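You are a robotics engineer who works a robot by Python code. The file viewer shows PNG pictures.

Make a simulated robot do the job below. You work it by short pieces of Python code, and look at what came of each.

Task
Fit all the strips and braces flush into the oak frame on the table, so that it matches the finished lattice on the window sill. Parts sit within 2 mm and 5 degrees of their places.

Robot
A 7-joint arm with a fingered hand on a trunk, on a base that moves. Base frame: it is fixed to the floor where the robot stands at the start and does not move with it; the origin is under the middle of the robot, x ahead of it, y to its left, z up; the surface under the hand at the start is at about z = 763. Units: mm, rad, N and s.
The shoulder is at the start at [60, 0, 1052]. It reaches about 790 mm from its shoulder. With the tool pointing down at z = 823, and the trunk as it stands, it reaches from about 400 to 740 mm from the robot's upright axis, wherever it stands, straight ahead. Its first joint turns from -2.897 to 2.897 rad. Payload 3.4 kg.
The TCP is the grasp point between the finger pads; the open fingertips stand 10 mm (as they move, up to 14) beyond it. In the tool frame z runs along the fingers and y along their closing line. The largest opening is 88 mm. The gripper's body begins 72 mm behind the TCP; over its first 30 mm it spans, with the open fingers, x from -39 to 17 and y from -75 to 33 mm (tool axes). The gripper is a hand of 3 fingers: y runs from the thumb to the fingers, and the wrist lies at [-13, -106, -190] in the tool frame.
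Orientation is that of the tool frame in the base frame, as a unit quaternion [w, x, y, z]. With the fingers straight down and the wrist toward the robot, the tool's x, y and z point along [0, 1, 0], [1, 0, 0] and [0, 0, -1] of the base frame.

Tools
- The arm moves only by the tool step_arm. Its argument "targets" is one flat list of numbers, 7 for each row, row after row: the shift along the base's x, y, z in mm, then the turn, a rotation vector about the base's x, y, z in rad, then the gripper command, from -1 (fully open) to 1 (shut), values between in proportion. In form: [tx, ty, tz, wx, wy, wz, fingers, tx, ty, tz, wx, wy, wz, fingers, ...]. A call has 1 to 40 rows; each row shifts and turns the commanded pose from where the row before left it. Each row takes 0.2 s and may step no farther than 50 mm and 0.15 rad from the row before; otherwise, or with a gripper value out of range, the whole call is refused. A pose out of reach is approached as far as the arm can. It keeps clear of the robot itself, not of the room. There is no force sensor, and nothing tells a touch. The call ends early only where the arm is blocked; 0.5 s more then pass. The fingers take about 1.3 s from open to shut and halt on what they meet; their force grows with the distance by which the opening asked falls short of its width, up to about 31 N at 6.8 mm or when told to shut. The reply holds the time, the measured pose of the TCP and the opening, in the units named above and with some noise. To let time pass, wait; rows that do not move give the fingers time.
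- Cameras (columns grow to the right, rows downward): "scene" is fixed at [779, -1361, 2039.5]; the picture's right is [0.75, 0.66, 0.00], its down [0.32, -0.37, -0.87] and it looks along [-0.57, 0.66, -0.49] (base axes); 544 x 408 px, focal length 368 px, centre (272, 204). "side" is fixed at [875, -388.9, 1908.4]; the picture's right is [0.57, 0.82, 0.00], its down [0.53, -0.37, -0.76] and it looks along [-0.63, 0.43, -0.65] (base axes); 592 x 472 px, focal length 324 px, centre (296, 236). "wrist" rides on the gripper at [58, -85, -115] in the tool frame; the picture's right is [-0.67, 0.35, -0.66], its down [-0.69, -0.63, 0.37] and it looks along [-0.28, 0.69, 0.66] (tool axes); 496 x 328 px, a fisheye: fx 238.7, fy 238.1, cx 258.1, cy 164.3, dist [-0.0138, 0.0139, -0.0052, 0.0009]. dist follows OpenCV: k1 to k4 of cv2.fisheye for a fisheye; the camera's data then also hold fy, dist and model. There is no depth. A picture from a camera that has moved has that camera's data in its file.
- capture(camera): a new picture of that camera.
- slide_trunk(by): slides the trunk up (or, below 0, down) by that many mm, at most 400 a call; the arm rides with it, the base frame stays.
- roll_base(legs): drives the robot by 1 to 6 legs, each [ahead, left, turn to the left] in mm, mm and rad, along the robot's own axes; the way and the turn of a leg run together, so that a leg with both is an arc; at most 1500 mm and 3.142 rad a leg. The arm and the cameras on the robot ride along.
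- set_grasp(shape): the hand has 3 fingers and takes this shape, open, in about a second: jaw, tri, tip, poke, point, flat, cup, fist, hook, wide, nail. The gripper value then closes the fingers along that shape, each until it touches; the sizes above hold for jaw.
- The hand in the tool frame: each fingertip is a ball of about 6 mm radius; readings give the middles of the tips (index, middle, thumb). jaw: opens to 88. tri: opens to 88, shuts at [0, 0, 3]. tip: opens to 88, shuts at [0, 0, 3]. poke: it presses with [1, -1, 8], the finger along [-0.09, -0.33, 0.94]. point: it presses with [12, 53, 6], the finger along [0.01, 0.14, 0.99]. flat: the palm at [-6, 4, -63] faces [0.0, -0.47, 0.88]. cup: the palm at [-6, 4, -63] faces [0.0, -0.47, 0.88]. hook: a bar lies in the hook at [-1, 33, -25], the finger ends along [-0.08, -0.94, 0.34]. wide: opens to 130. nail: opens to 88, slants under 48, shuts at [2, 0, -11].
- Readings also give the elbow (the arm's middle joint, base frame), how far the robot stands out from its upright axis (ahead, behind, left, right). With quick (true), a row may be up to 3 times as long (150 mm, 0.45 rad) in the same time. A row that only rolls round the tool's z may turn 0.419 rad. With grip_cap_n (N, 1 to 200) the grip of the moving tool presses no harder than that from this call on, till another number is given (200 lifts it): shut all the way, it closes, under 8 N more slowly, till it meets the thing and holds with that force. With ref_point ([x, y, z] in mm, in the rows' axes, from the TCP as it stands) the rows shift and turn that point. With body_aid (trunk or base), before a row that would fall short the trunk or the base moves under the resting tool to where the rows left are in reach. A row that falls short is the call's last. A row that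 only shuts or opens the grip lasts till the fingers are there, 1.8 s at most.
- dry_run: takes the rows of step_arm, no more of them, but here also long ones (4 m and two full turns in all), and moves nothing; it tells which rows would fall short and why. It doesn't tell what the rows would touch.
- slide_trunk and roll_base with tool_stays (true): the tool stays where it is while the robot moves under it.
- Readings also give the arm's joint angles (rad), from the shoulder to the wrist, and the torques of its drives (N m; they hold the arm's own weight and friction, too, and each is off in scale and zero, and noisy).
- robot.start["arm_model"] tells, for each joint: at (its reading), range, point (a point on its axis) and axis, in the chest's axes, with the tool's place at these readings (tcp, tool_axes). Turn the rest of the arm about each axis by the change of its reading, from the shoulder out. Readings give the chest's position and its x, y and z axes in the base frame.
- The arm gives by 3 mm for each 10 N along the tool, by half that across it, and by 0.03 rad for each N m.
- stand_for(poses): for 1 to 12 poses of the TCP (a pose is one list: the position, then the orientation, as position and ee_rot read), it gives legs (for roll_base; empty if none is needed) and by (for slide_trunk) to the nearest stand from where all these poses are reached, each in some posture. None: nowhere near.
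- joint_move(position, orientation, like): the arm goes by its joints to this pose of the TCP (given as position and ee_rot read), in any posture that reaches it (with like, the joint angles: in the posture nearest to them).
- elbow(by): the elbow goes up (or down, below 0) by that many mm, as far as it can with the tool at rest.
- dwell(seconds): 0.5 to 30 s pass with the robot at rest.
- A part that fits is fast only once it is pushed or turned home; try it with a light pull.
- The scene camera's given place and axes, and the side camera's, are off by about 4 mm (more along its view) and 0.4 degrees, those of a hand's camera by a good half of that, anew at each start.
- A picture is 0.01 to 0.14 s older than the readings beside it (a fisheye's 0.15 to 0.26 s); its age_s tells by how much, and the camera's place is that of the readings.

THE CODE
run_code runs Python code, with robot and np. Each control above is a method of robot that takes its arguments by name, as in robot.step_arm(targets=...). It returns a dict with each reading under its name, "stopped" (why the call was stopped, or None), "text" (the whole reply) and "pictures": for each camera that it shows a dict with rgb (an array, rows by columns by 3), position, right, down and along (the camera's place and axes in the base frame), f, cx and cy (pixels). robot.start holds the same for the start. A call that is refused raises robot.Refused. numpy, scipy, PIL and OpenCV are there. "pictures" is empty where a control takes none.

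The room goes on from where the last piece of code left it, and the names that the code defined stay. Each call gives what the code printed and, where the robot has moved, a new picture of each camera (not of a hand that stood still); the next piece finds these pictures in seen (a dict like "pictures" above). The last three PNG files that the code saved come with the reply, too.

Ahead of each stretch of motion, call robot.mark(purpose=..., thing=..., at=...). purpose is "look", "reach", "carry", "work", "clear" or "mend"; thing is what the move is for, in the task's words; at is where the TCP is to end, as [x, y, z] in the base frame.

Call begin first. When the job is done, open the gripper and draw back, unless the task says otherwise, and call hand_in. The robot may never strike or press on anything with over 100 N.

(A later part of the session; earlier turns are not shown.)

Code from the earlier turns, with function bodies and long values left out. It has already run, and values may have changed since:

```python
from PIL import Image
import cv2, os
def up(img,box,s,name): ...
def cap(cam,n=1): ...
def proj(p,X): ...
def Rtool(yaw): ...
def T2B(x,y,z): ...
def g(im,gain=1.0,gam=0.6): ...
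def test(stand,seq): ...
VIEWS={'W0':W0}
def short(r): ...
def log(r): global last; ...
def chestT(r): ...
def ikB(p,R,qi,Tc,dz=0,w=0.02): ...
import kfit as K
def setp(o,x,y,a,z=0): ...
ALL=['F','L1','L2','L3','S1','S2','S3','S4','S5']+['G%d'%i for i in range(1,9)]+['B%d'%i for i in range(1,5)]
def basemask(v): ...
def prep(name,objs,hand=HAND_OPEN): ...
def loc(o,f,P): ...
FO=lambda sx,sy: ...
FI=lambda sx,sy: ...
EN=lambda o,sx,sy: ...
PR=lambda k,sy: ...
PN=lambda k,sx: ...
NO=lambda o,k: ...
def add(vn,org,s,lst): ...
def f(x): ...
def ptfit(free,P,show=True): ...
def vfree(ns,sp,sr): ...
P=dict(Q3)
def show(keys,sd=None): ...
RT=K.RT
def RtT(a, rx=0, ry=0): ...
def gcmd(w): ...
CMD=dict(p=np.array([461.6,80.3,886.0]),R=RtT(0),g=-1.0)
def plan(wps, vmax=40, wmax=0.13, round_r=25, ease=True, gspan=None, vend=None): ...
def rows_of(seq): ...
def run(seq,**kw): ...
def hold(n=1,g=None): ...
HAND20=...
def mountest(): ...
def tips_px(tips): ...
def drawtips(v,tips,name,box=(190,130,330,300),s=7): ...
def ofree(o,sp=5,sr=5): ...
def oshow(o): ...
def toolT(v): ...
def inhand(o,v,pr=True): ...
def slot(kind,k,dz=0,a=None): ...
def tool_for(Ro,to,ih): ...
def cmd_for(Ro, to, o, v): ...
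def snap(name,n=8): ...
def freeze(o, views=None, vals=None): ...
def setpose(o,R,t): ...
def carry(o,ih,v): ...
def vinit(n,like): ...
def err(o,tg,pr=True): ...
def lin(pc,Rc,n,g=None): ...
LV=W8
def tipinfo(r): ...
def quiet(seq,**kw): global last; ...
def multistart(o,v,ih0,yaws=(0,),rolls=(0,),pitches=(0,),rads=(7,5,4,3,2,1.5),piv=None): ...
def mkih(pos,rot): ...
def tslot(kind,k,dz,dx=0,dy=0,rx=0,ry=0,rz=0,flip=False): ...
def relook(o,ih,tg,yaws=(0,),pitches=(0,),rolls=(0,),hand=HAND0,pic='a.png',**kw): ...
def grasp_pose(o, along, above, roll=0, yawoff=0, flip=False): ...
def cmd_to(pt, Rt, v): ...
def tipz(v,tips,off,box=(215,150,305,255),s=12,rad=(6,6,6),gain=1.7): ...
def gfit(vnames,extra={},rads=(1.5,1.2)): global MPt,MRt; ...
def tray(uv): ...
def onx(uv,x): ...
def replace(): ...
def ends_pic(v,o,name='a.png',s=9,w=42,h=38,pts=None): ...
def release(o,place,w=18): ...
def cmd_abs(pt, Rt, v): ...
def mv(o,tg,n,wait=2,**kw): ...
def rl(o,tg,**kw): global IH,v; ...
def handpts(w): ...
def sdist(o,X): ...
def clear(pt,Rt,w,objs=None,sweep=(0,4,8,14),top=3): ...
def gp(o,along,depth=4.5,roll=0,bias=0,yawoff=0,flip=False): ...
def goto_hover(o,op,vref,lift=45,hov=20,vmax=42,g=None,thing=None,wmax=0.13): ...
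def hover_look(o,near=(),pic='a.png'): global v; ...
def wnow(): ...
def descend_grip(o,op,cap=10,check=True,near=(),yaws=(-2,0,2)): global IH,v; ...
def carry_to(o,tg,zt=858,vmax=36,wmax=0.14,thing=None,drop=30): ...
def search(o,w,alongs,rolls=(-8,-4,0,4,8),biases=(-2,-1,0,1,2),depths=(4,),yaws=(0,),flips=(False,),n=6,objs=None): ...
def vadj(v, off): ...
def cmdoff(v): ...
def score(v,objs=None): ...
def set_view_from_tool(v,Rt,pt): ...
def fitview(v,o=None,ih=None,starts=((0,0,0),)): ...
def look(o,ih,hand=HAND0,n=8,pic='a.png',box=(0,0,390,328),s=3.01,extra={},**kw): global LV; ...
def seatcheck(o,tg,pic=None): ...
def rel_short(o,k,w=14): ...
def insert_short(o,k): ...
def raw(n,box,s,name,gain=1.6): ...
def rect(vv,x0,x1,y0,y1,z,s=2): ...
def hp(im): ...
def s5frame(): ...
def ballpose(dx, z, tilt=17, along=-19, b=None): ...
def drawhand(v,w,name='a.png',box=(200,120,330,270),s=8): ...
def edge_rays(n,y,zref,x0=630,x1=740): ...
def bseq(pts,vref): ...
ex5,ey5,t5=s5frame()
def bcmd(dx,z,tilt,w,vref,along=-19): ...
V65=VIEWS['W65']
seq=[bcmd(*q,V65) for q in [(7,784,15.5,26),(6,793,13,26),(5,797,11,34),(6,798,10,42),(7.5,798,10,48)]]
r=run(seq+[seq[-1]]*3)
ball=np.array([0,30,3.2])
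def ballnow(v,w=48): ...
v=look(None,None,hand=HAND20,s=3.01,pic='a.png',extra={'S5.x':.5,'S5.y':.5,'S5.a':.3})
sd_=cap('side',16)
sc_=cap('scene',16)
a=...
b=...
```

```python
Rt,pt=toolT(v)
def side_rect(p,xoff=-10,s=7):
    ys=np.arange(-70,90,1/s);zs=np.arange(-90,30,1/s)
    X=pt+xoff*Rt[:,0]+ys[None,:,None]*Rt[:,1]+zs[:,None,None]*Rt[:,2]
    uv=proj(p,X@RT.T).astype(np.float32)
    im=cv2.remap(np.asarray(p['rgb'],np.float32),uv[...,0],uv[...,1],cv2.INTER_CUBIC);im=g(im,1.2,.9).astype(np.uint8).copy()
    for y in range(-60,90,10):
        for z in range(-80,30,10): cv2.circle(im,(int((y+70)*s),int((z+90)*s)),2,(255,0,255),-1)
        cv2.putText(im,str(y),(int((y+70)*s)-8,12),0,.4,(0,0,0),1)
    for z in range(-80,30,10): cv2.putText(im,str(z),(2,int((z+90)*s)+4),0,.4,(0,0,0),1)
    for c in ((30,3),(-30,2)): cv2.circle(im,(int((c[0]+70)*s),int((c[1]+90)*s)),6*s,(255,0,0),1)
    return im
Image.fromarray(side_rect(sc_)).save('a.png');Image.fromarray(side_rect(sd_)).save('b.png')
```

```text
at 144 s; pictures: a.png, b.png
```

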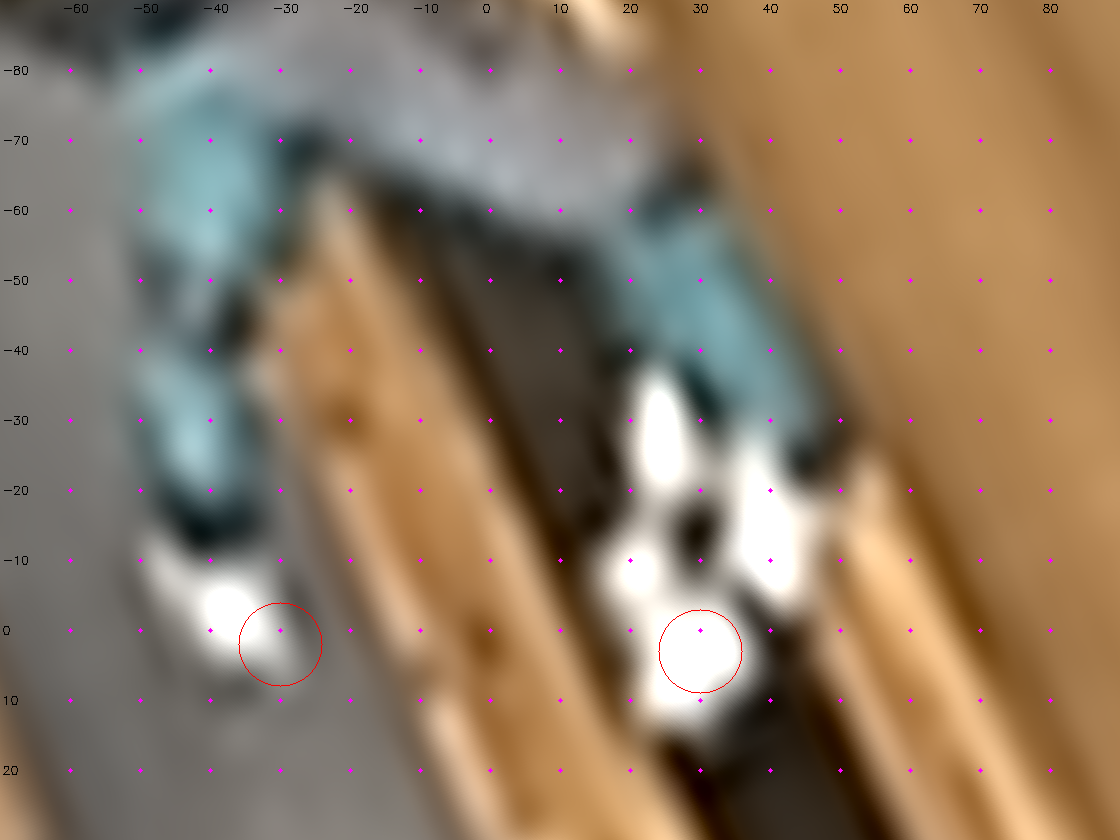

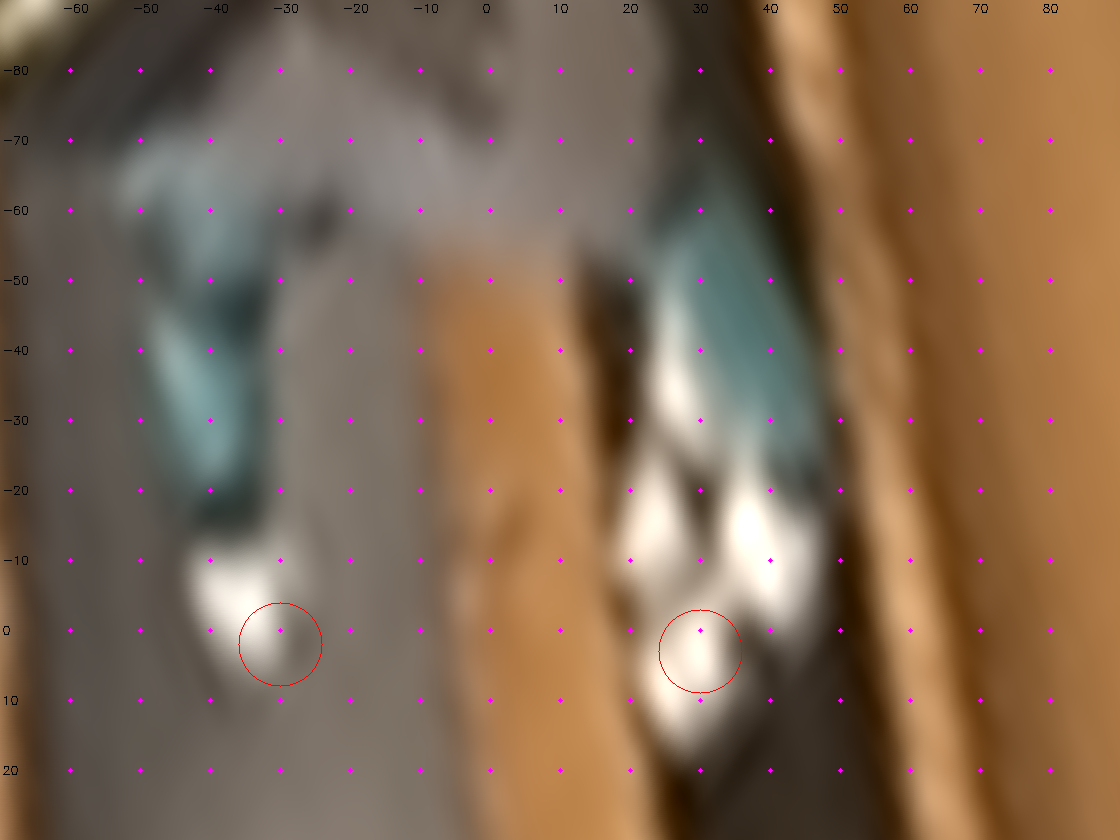

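```python
edge_rays('W67',390,778.4,630,670);edge_rays('W67',140,778.4,630,670)
ex5,ey5,t5=s5frame();A5=P['S5.a']-3
V67=VIEWS['W67']
seq=[bcmd(dx,z,10,48,V67,-20) for dx,z in [(7.8,792),(7.3,786),(7.1,781),(6.6,777.5),(5.6,775.5)]]
r=run(seq+[seq[-1]]*2);tipinfo(r);last=r
v=look(None,None,hand=HAND20,s=3.01,pic='a.png',extra={'S5.x':.5,'S5.y':.5,'S5.a':.3});oshow('S5');ballnow(v)
```

```text
W67 390 778.4 [(649.2, 4.8)]
W67 140 778.4 [(653.2, 4.8)]
t 145.9 T [630.9 251.2 783.6] rot deg [-2.65  9.44 -1.51] w 47.9 stopped None
  q [-0.939, 1.028, -0.988, 1.183, 0.998, 0.874, -0.353] tau [0.11, -12.17, -3.58, -3.09, 0.14, -0.33, 0.03] chest [-70.9, 202.7, 922.5]
  read-cmd [-0.2  0.  -0.5] [-0.04  0.02 -0.33] rows 7
t 145.9 w 47.9 [[4.8, 29.1, 2.7], [-9.3, 29.7, 2.9], [0.0, -30.2, 2.5]] yaw 2.4 sep 59.5 thumb along 4.8
W68 view scores [557, 557, 555] cmd-true [-0.5 -1.4  0.2] [-0.1 -0.2  0.2]
W68 n 680 med|r| 0.14 | 
S5 {'x': 653.82, 'y': 271.49, 'z': -17.21, 'a': 1.72, 'rx': 0, 'ry': 90}
ball dx 6.15 z 775.51 along -19.8 | thumb dx -52.57 z 787.61
at 146 s; pictures: scene, wrist, side, a.png
```

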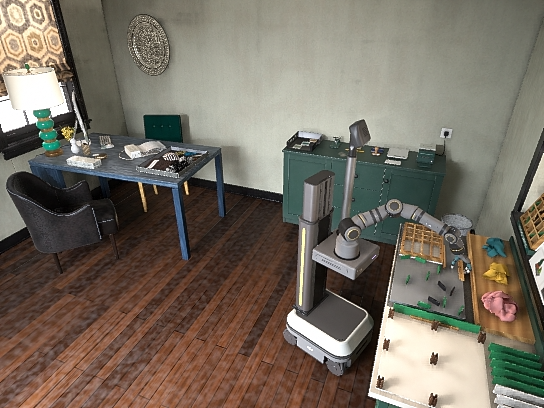

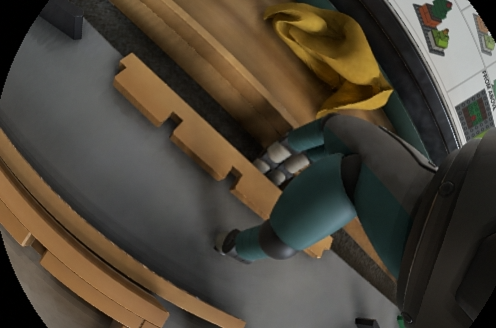

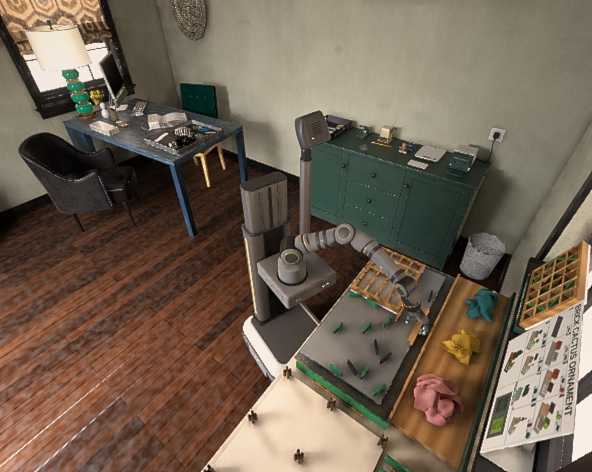

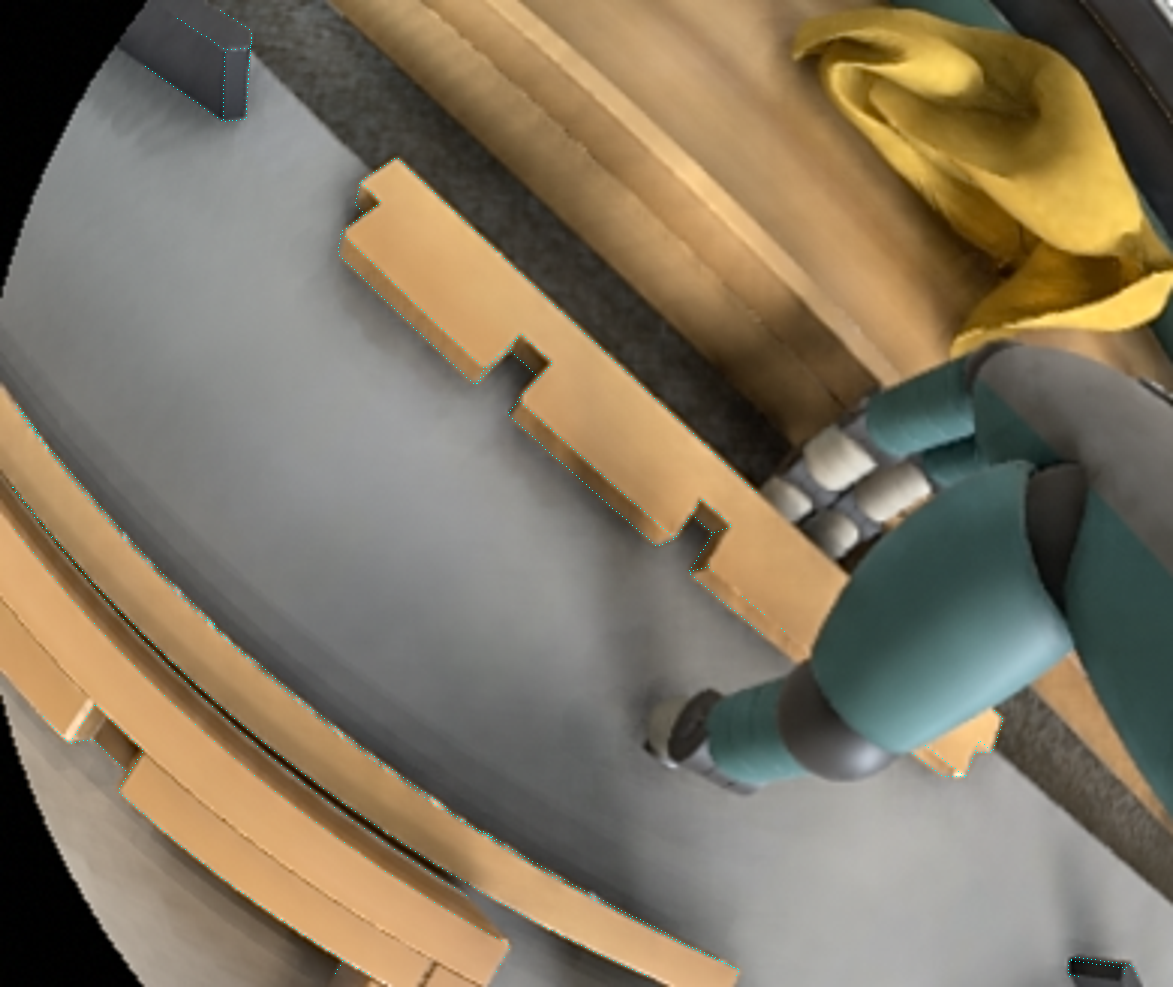

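```python
V68=VIEWS['W68']
def arcp(th,off=(3.6,-4.4),bias=0.025):
    a=np.radians(th);s=21.5-bias*th
    return -21.5+s*np.cos(a)+off[0],778.4+s*np.sin(a)+off[1]
pts=[(5.0,774.0),(3.6,774.0),(3.6,774.0)]+[arcp(t) for t in (5,12,20,28,35,40)]
print(np.round(pts,1))
seq=[bcmd(dx,z,10,48,V68,-20) for dx,z in pts]
r=run(seq+[seq[-1]]*2);tipinfo(r);last=r
freeze('S5',[q for q in VIEWS.values() if 'S5' in q.get('objs',[])])
piv5=t5-21.5*ex5;piv5[2]=778.4;a5=P['S5.a']
def s5pose(th,slide=0):
    R=K.rv([0,0,np.radians(a5)])@K.rv([0,np.radians(90-th),0]);return R,piv5-slide*ex5+R@[-P['t']/2,0,P['h']]
ALL.remove('S5');v=look(None,None,hand=HAND20,pic=None);ALL.append('S5');v['objs'].append('S5')
def s5find(v,ths,slides=(0,2,4,6,8)):
    res=[]
    for th in ths:
        for sl in slides:
            setpose('S5',*s5pose(th,sl));K.fit([v],P,ofree('S5',2,4),rads=(3,2,1.5),only=['S5'],verbose=False);res.append((score(v,['S5']),th,sl,{k:P[k] for k in ofree('S5')}))
    res.sort(key=lambda x:-x[0]);P.update(res[0][3]);print([(round(x[0]),x[1],x[2]) for x in res[:6]]);oshow('S5')
    R,t=K.pose('S5',P);c=t+R@[P['t']/2,0,-P['h']];print('pivot slid',np.round((piv5-c)@ex5,2),'z',c[2].round(2))
s5find(v,(0,15,30,40));K.overlay(v,P,'a.png',(0,0,390,328),3.01);ballnow(v)
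```

```text
[[  5.  774. ]
 [  3.6 774. ]
 [  3.6 774. ]
 [  3.4 775.9]
 [  2.8 778.4]
 [  1.8 781.2]
 [  0.5 783.8]
 [ -1.  785.8]
 [ -2.2 787.2]]
t 148.2 T [623.6 250.7 793.4] rot deg [-2.98  8.97 -1.02] w 48.1 stopped None
  q [-0.97, 0.981, -1.0, 1.236, 0.977, 0.871, -0.374] tau [0.42, -11.31, -3.81, -3.1, 0.15, -0.2, 0.1] chest [-71.0, 202.7, 922.5]
  read-cmd [ 0.8 -0.1 -2.4] [-0.13 -0.33  0.1 ] rows 11
t 148.2 w 48.1 [[4.3, 30.4, 3.1], [-9.3, 29.7, 2.9], [0.0, -30.2, 2.5]] yaw -2.9 sep 60.3 thumb along -0.6
W69 view scores [503, 503, 503] cmd-true [-1.  -0.4  1.7] [ 0.1 -0.1 -0.2]
[(252, 0, 4), (216, 0, 2), (123, 30, 4), (93, 15, 6), (89, 0, 6), (84, 15, 2)]
S5 {'x': 648.04, 'y': 270.42, 'z': -17.91, 'a': -1.47, 'rx': 0.17, 'ry': 89.2}
pivot slid 5.76 z 777.71
ball dx -1.70 z 785.78 along -20.8 | thumb dx -60.45 z 797.75
at 148 s; pictures: scene, wrist, side, a.png
```

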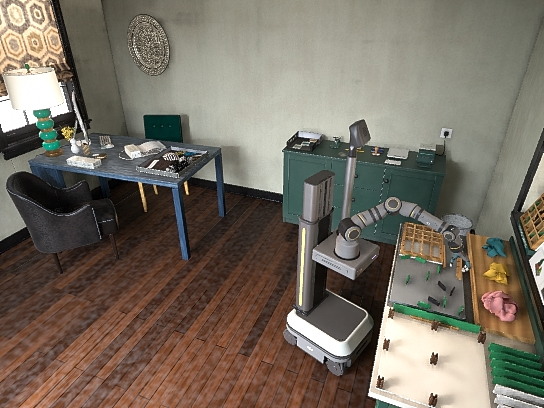

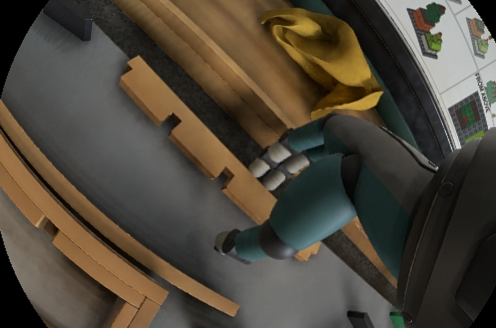

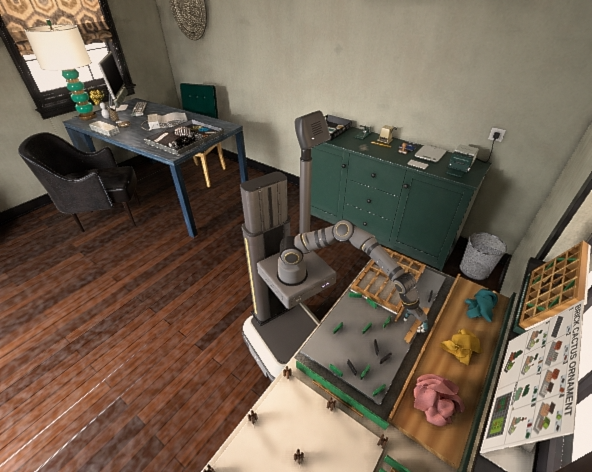

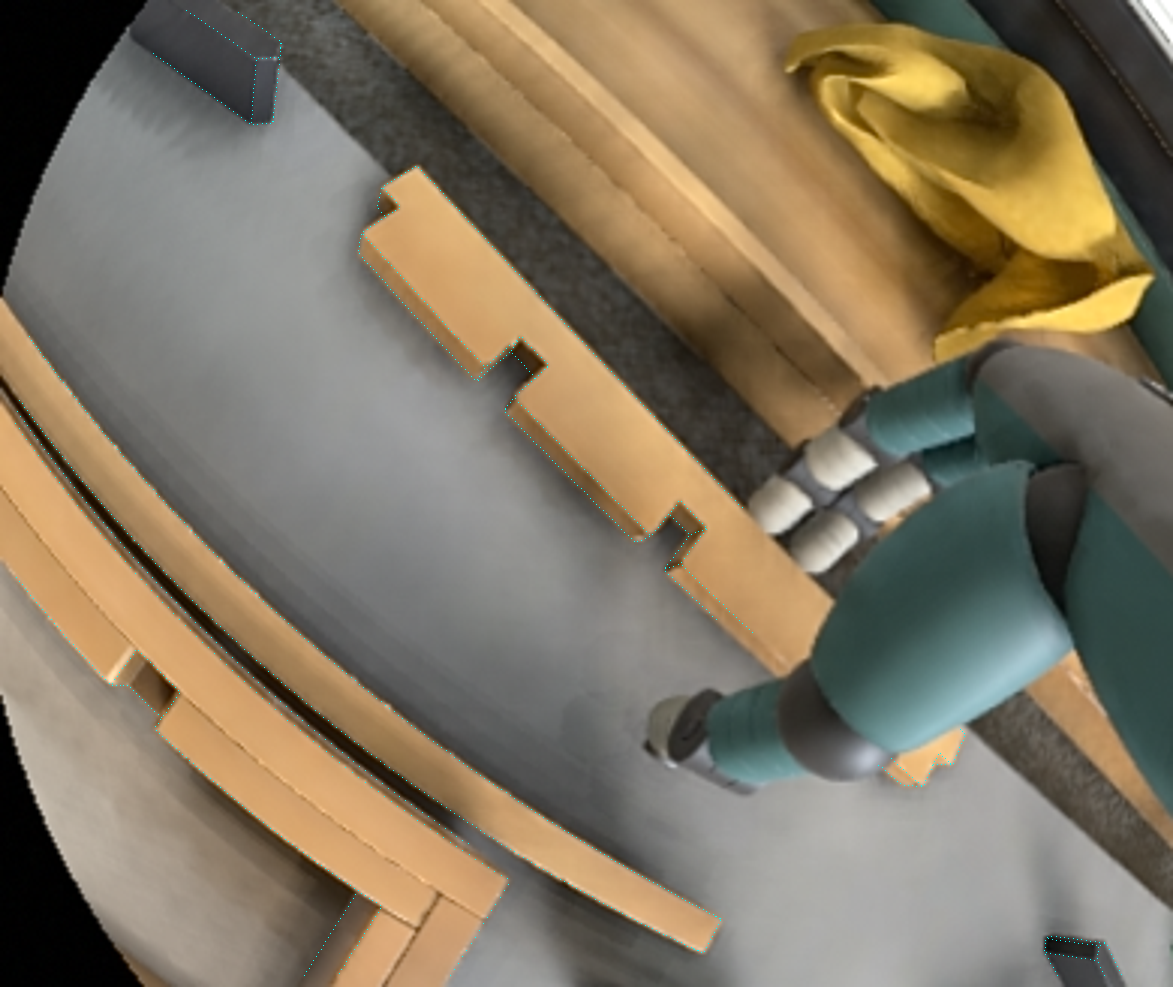

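```python
P['S5.z']=-17.53;P['S5.rx']=0;P['S5.ry']=90
K.fit([v],P,{'S5.x':2,'S5.y':2,'S5.a':1},rads=(2,1.2),only=['S5'],verbose=False);oshow('S5')
V69=v
def flatgrip(z_th,tilt=3.7,xc=641.3,yaw=-0.5,y=251.0):
    R=K.rv([0,0,np.radians(yaw)])@K.rv([0,np.radians(tilt),0])@Rtool(0)
    p=np.array([xc,y,0.]);p[2]=z_th-(R@[0,-17,1.8])[2];return p,R
pt,Rt=flatgrip(786.5);print(pt,(pt+Rt@[0,17,3.2]))
pc,Rc=cmd_to(pt,Rt,V68)
seq=lin(pc,Rc,4);gs=[gcmd(w) for w in (43,38,34,33)];seq=[(a,b,c) for (a,b,_),c in zip(seq,gs)]
robot.mark(purpose='mend',thing='short strip that tipped over',at=[float(x) for x in T2B(*pc)])
r=run(seq+[seq[-1]]*3);tipinfo(r);last=r
freeze('S5',[q for q in VIEWS.values() if 'S5' in q.get('objs',[])])
v=look(None,None,hand=HAND20,s=3.01,pic='a.png',extra={'S5.x':1,'S5.y':1,'S5.a':.6});oshow('S5');ex5,ey5,t5=s5frame();ballnow(v,33);print(toolT(v)[1])
```

```text
S5 {'x': 647.71, 'y': 270.49, 'z': -17.53, 'a': -1.64, 'rx': 0, 'ry': 90}
[641.3   251.    787.199] [658.057 250.854 782.909]
t 149.7 T [640.5 249.5 787.2] rot deg [-1.49  3.21 -0.66] w 32.8 stopped None
  q [-0.965, 0.981, -0.96, 1.272, 1.035, 0.724, -0.443] tau [0.31, -10.88, -3.73, -3.26, 0.14, -0.23, 0.05] chest [-70.9, 202.7, 922.5]
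  read-cmd [-0.3 -0.2 -0.2] [-0.4   0.03 -0.37] rows 7
t 149.7 w 32.8 [[5.2, 21.3, 3.2], [-10.6, 22.1, 3.0], [-0.6, -21.7, 2.3]] yaw 2.9 sep 43.2 thumb along 4.3
W70 view scores [716, 715, 710] cmd-true [ 0.1 -1.3  3.6] [-0.4 -0.7  0.3]
W70 n 935 med|r| 0.11 | 
S5 {'x': 648.8, 'y': 270.85, 'z': -17.53, 'a': -1.44, 'rx': 0, 'ry': 90}
ball dx 14.78 z 780.48 along -20.1 | thumb dx -29.97 z 785.45
[640.854 250.559 785.312]
at 150 s; pictures: scene, wrist, side, a.png
```

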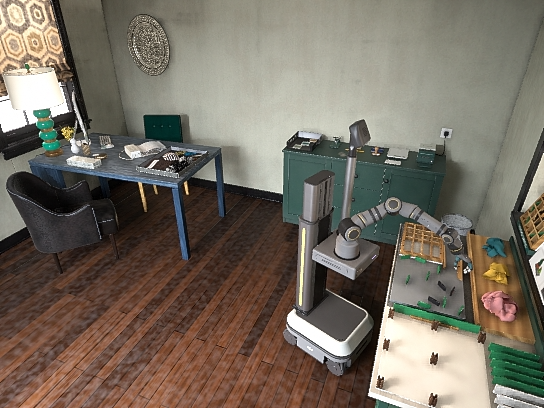

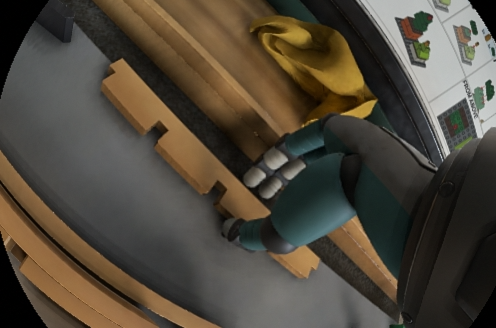

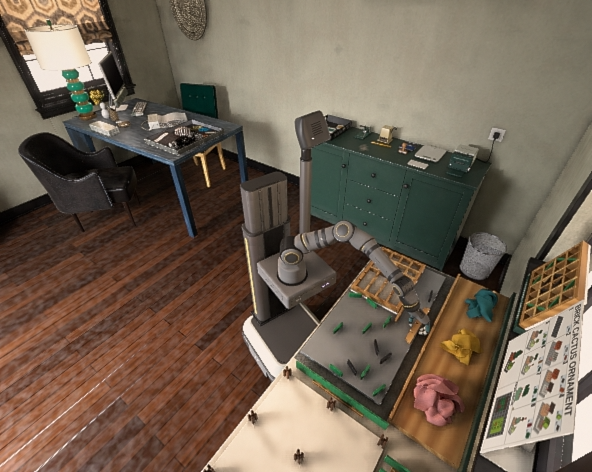

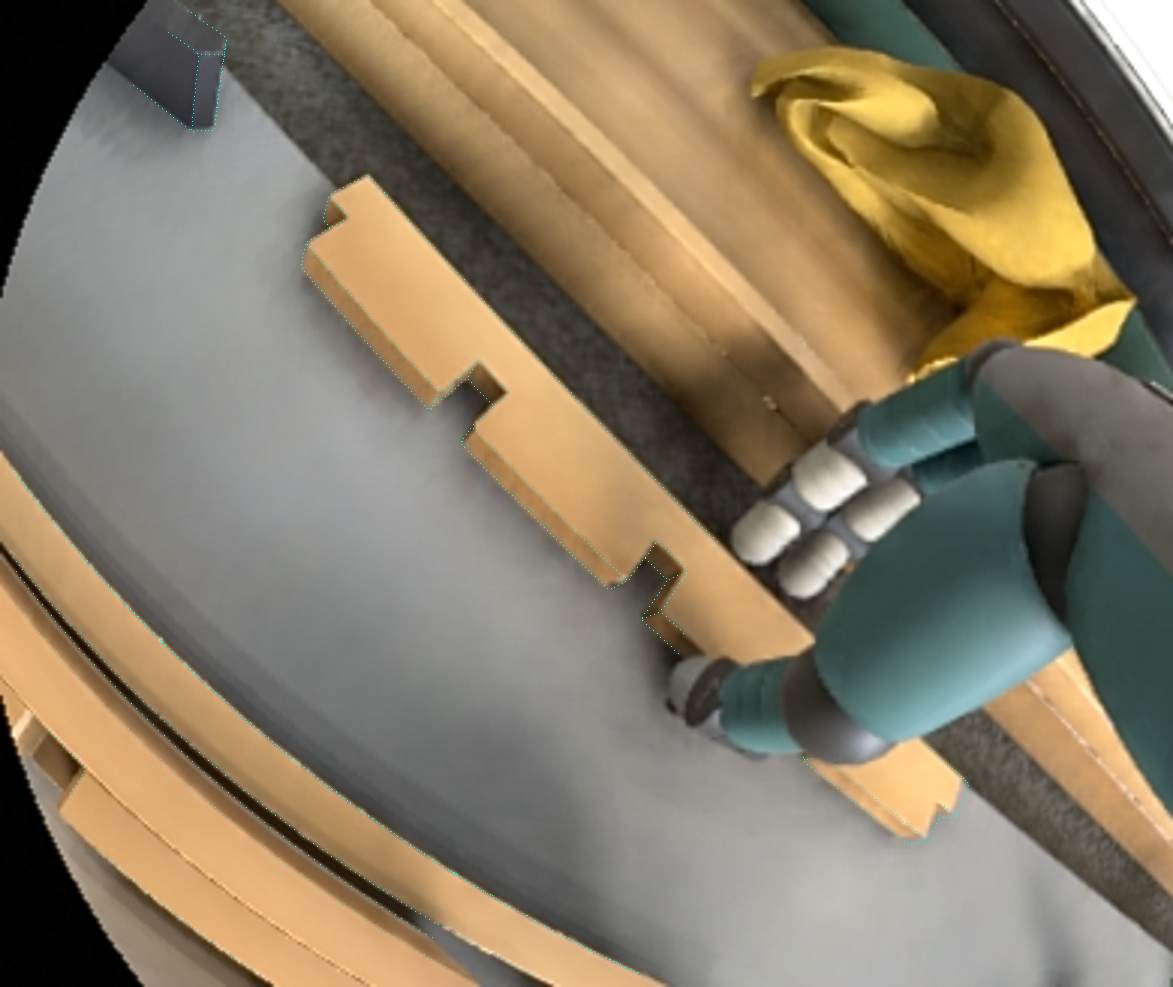

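```python
K.fit([v],P,{**vfree([v['name']],5,1),'S5.x':5,'S5.y':5,'S5.a':3},rads=(3,2,1.5,1.2));oshow('S5');ex5,ey5,t5=s5frame();ballnow(v,33);print(toolT(v)[1],cmdoff(v),score(v))
edge_rays('W70',390,778.4,630,670);edge_rays('W70',140,778.4,630,670)
drawhand(v,32.5,'a.png',(190,130,310,270),8)
```

```text
W70 n 947 med|r| 0.11 | 
S5 {'x': 649.19, 'y': 270.92, 'z': -17.53, 'a': -1.25, 'rx': 0, 'ry': 90}
ball dx 14.35 z 781.19 along -20.4 | thumb dx -30.41 z 786.16
[640.881 250.476 786.02 ] (array([-0.05 , -0.844,  1.421]), array([ 0.179, -0.683,  0.243])) 749.8338731112672
W70 390 778.4 [(648.6, 5.4)]
W70 140 778.4 [(652.1, 4.7)]
at 150 s; pictures: a.png
```

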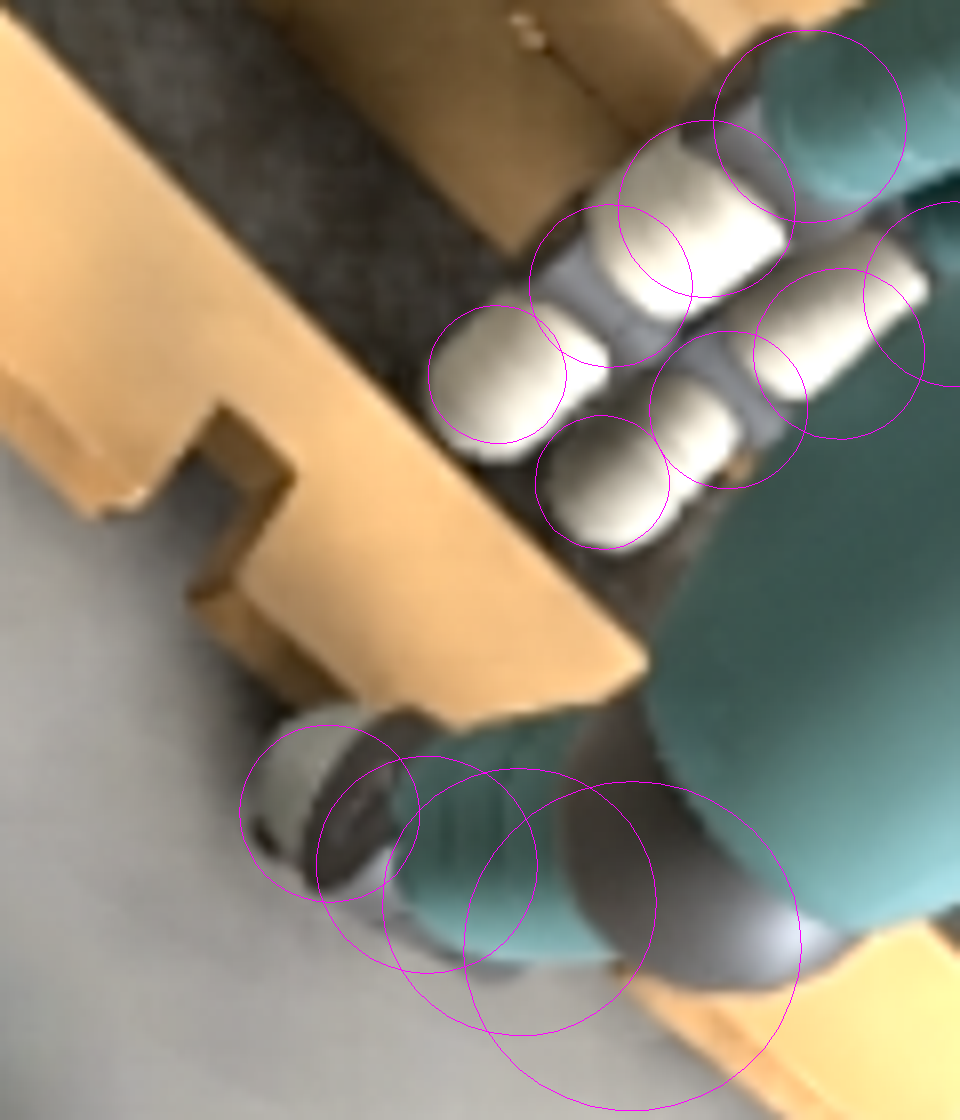

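```python
pc=CMD['p']-[0,0,.4]
r=quiet([(pc,CMD['R'],CMD['g'])]+[(pc,CMD['R'],1.0)]*3,grip_cap_n=7);print(r['text'][:300])
Rt,pt=toolT(v);R,t=K.pose('S5',P)
IH=(Rt.T@R,Rt.T@(t+[2.5,0,0.4]-pt))
v=look('S5',IH,hand=HAND20,pic=None)
multistart('S5',v,IH,yaws=(-3,0,3),rolls=(-15,-7,0,7));K.fit([v],P,{**vfree([v['name']],2,.3),**ofree('S5')},rads=(2,1.5,1.2))
IH=inhand('S5',v);oshow('S5');K.overlay(v,P,'a.png',(0,0,390,328),3.01);print(toolT(v)[1]);up(g(v['rgb'],1.7,.8),(190,140,310,260),8,'b.png')
```

```text
t 151.5 w 19.7 [[5.3, 13.1, 3.1], [-8.9, 14.0, 3.0], [0.5, -17.0, 1.9]] yaw 3.6 sep 30.3 thumb along 4.2
time_s: 151.5
position: [531.9, 436.6, 787.1]
ee_rot: [-0.014, 0.592, 0.805, -0.028]
width: 19.7
shape: jaw
fingertips: [[5.3, 13.1, 3.1], [-8.9, 14.0, 3.0], [0.5, -17.0, 1.9]]
joint angles: [-0.965, 0.983, -0.96, 1.269, 1.035, 0.724, -0.44]
joint torques: [0.77, -10.36, -2.85, -2.36, 0.11, -0.02, 0
W71 view scores [482, 471, 470] cmd-true [-0.4 -1.3  1.6] [-0.1 -0.5  0.2]
scores [299, 299, 299, 299, 299, 299, 299, 266, 169, 55, 54, 47]
W71 n 938 med|r| 0.09 | 
S5 in hand: pos [10.11 19.96 -3.61] rot [ 0.64 86.73 -0.01]
S5 {'x': 651.25, 'y': 271.25, 'z': -18.66, 'a': -0.56, 'rx': 0.61, 'ry': 90.77}
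[641.236 251.377 785.541]
at 152 s; pictures: scene, wrist, side, a.png, b.png
```

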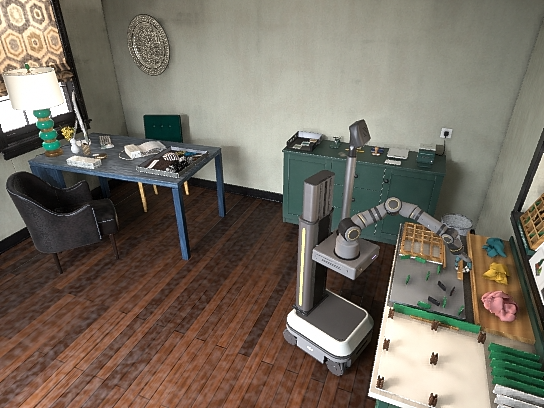

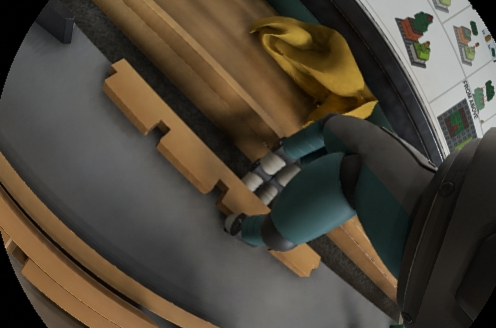

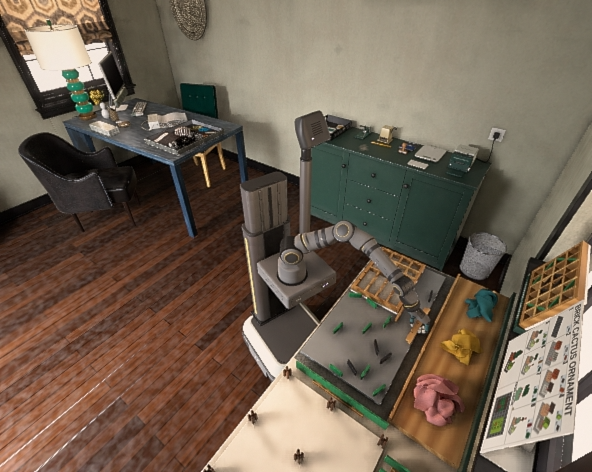

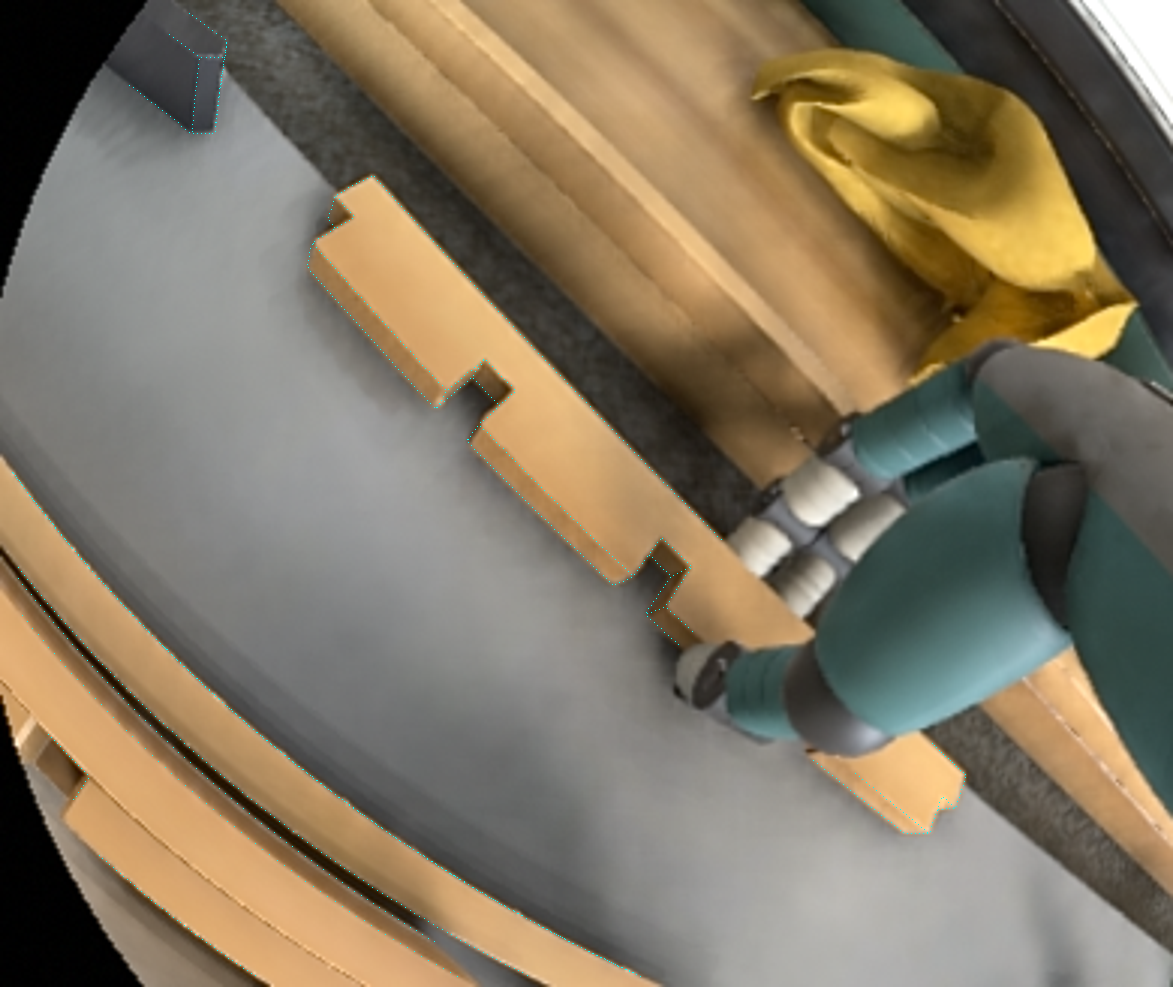

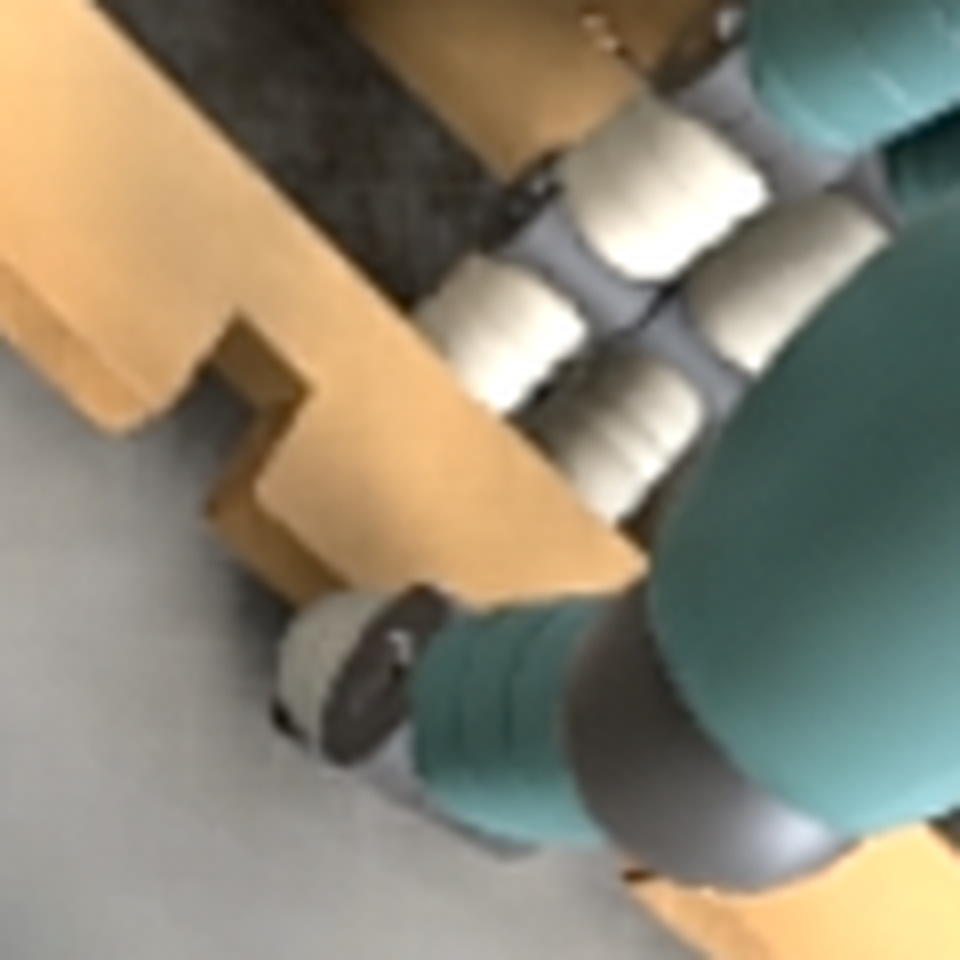

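```python
show(K.DIMS)
def tgt5(th,dz,k=-1,dx=0,dy=0):
    Rs,ts=slot('S',k);a=np.radians(th);w=P['wn']
    R=Rs@K.rv([0,np.pi/2-a,0]);c=ts+Rs@[w/2-w*np.cos(a)**2+dx,dy,-w*np.cos(a)*np.sin(a)+dz]
    return R,c-R@[P['t']/2,0,-P['ds']]
for th in (30,35,40):
    pc,Rc=cmd_for(*tgt5(th,0),'S5',LV);print(th,np.round(pc,1),np.round(Rc[:,2],2))
    seq=plan([(CMD['p']+[0,0,50],None,None),(pc+[0,0,40],Rc,None),(pc,Rc,None)],vmax=36,wmax=.13);print(robot.dry_run(targets=rows_of(seq))['text'][:250])
robot.mark(purpose='carry',thing='short strip that tipped over',at=[float(x) for x in T2B(*pc)])
p0=CMD['p'].copy();seq=[(p0+[0,0,z],CMD['R'],1.0) for z in (3,9,16,20)]
r=run(seq+[seq[-1]]*2);tipinfo(r)
def rl5(yaws=(-3,0,3),rolls=(-8,0,8),pic='a.png'):
    global v,IH
    v=look('S5',IH,hand=HAND20,pic=None)
    multistart('S5',v,IH,yaws=yaws,rolls=rolls);K.fit([v],P,{**vfree([v['name']],2,.3),**ofree('S5')},rads=(2,1.5,1.2))
    IH=inhand('S5',v);oshow('S5')
    if pic:K.overlay(v,P,pic,(0,0,390,328),3.01)
rl5()
```

```text
{'t': 7.93, 'h': 21.5, 'p': 49.91, 'LL': 304.3, 'wn': 8.92, 'dn': 11.03, 'LS': 204.57, 'LSb': 190.66, 'wns': 8.84, 'ds': 10.38, 'LB': 57.81, 'tb': 7.57, 'hb': 21.78, 'cb': 3.86, 'fa': 192.13, 'fb': 291.66, 'fw': 14.77, 'pd': 6.93, 'pw': 8.95, 'hf': 21.9, 'ho': 29.06, 'dp': 11.05}
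30 [460.1 369.  813.2] [ 0.    0.46 -0.89]
every row is in reach
fingertips at the last pose, as now bent (base frame): [[314.0, 505.0, 816.0], [327.0, 509.0, 816.0], [328.0, 480.0, 802.0]]
35 [460.1 369.1 812.5] [-0.    0.53 -0.85]
every row is in reach
fingertips at the last pose, as now bent (base frame): [[314.0, 504.0, 815.0], [328.0, 509.0, 816.0], [328.0, 481.0, 800.0]]
40 [460.1 369.2 811.9] [-0.    0.61 -0.8 ]
every row is in reach
fingertips at the last pose, as now bent (base frame): [[314.0, 504.0, 817.0], [327.0, 509.0, 817.0], [327.0, 482.0, 799.0]]
t 152.8 T [639.8 248.5 804.8] rot deg [-1.65  3.19 -0.66] w 18.8 stopped None
  q [-0.97, 0.956, -0.981, 1.255, 1.004, 0.761, -0.415] tau [0.78, -11.25, -3.4, -3.85, 0.24, -0.3, 0.11] chest [-70.9, 202.7, 922.5]
  read-cmd [-1.  -1.1 -2.2] [-0.56  0.06 -0.36] rows 6
t 152.8 w 18.8 [[4.0, 14.2, 3.0], [-9.1, 13.2, 3.1], [0.5, -17.0, 1.9]] yaw -4.4 sep 30.8 thumb along 0.7
W72 view scores [522, 519, 519] cmd-true [-0.  -0.9  3.7] [-0.2 -0.7  0.2]
scores [270, 270, 270, 270, 269, 254, 253, 253, 253]
W72 n 944 med|r| 0.07 | 
S5 in hand: pos [ 7.15 19.38  3.25] rot [ 1.76 57.58 -0.6 ]
S5 {'x': 648.38, 'y': 269.85, 'z': 6.05, 'a': -1.13, 'rx': 1.54, 'ry': 61.81}
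at 153 s; pictures: scene, wrist, side, a.png
```

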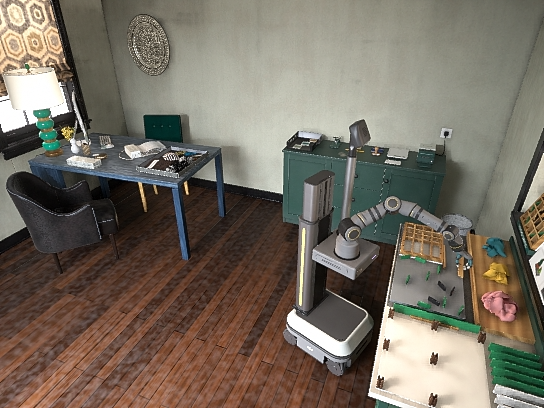

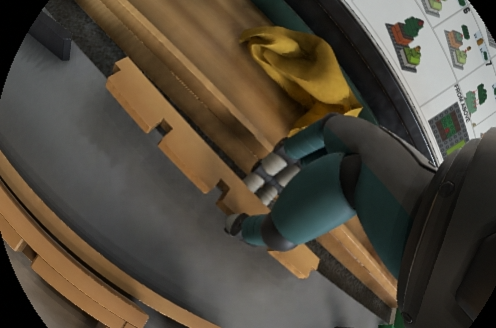

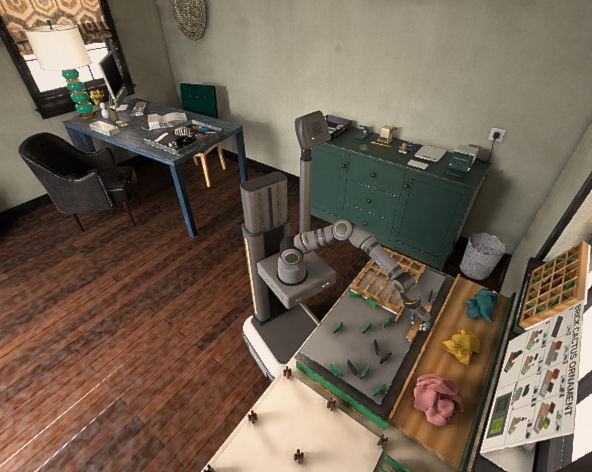

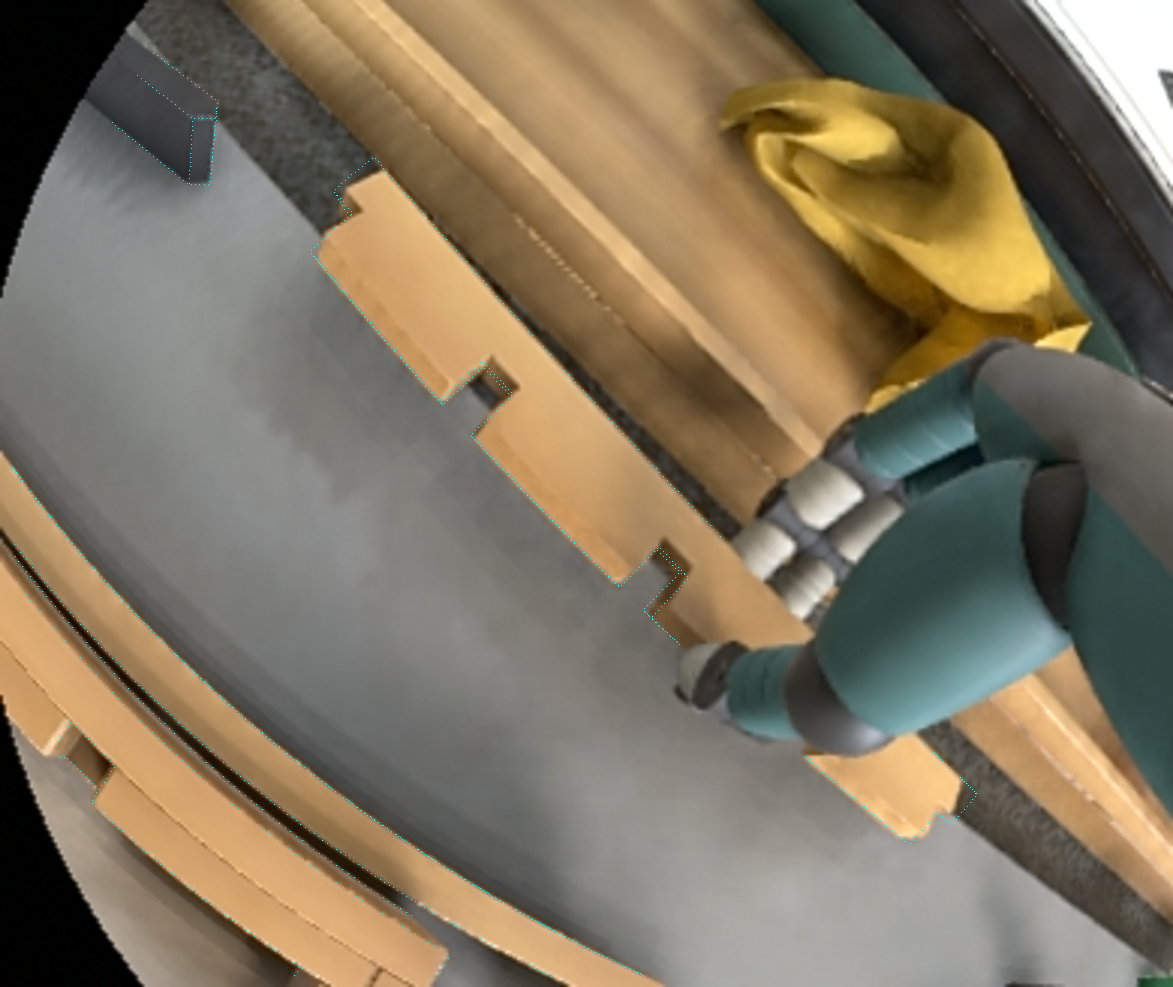

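```python
def fitih(o,v,ih,pitches=(0,),yaws=(0,),rolls=(0,),sp=1.0,sroll=1.5,rads=(4,3,2,1.5,1.2),pr=True):
    # in-hand fit with priors that keep the part near the fingers
    res=[];B=Rtool(0);piv=np.array([0,0,3.])
    for a in yaws:
      for b in rolls:
        for c in pitches:
            D=B.T@K.rv(np.radians([c,b,a]))@B
            carry(o,(D@ih[0],piv+D@(ih[1]-piv)),v)
            f={o+'.'+k:(P[o+'.'+k],s) for k,s in (('x',sp),('y',sp),('z',sp),('a',2),('rx',2),('ry',sroll))}
            K.fit([v],P,f,rads=rads,only=[o],verbose=False)
            S=K.measure(v,K.samples(v,P,[o]),1.5)
            sc=sum((s['w']*np.exp(-.5*(s['off']/.35)**2)).sum()-0.35*len(s['w']) for s in S)
            res.append((sc,(c,b,a),{k:P[k] for k in f}))
    res.sort(key=lambda x:-x[0]);P.update(res[0][2])
    if pr:print('scores',[(round(x[0]),x[1],round(x[2][o+'.ry'],1)) for x in res[:6]])
IH71=mkih([10.11,19.96,-3.61],[0.64,86.73,-0.01])
fitih('S5',v,IH71,pitches=(0,-2,-4),yaws=(-1.5,0,1.5),rolls=(-6,0,6))
IH=inhand('S5',v);oshow('S5');K.overlay(v,P,'a.png',(0,0,390,328),3.01);
```

```text
scores [(120, (0, -6, 0), 90.3), (120, (0, -6, -1.5), 90.3), (119, (-2, -6, -1.5), 90.3), (116, (0, 0, -1.5), 90.7), (116, (-2, 0, 0), 90.7), (116, (0, 0, 1.5), 90.7)]
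S5 in hand: pos [10.5  19.34 -3.32] rot [ 1.91 86.11 -0.29]
S5 {'x': 651.24, 'y': 269.8, 'z': -0.74, 'a': -0.79, 'rx': 1.81, 'ry': 90.34}
at 153 s; pictures: a.png
```

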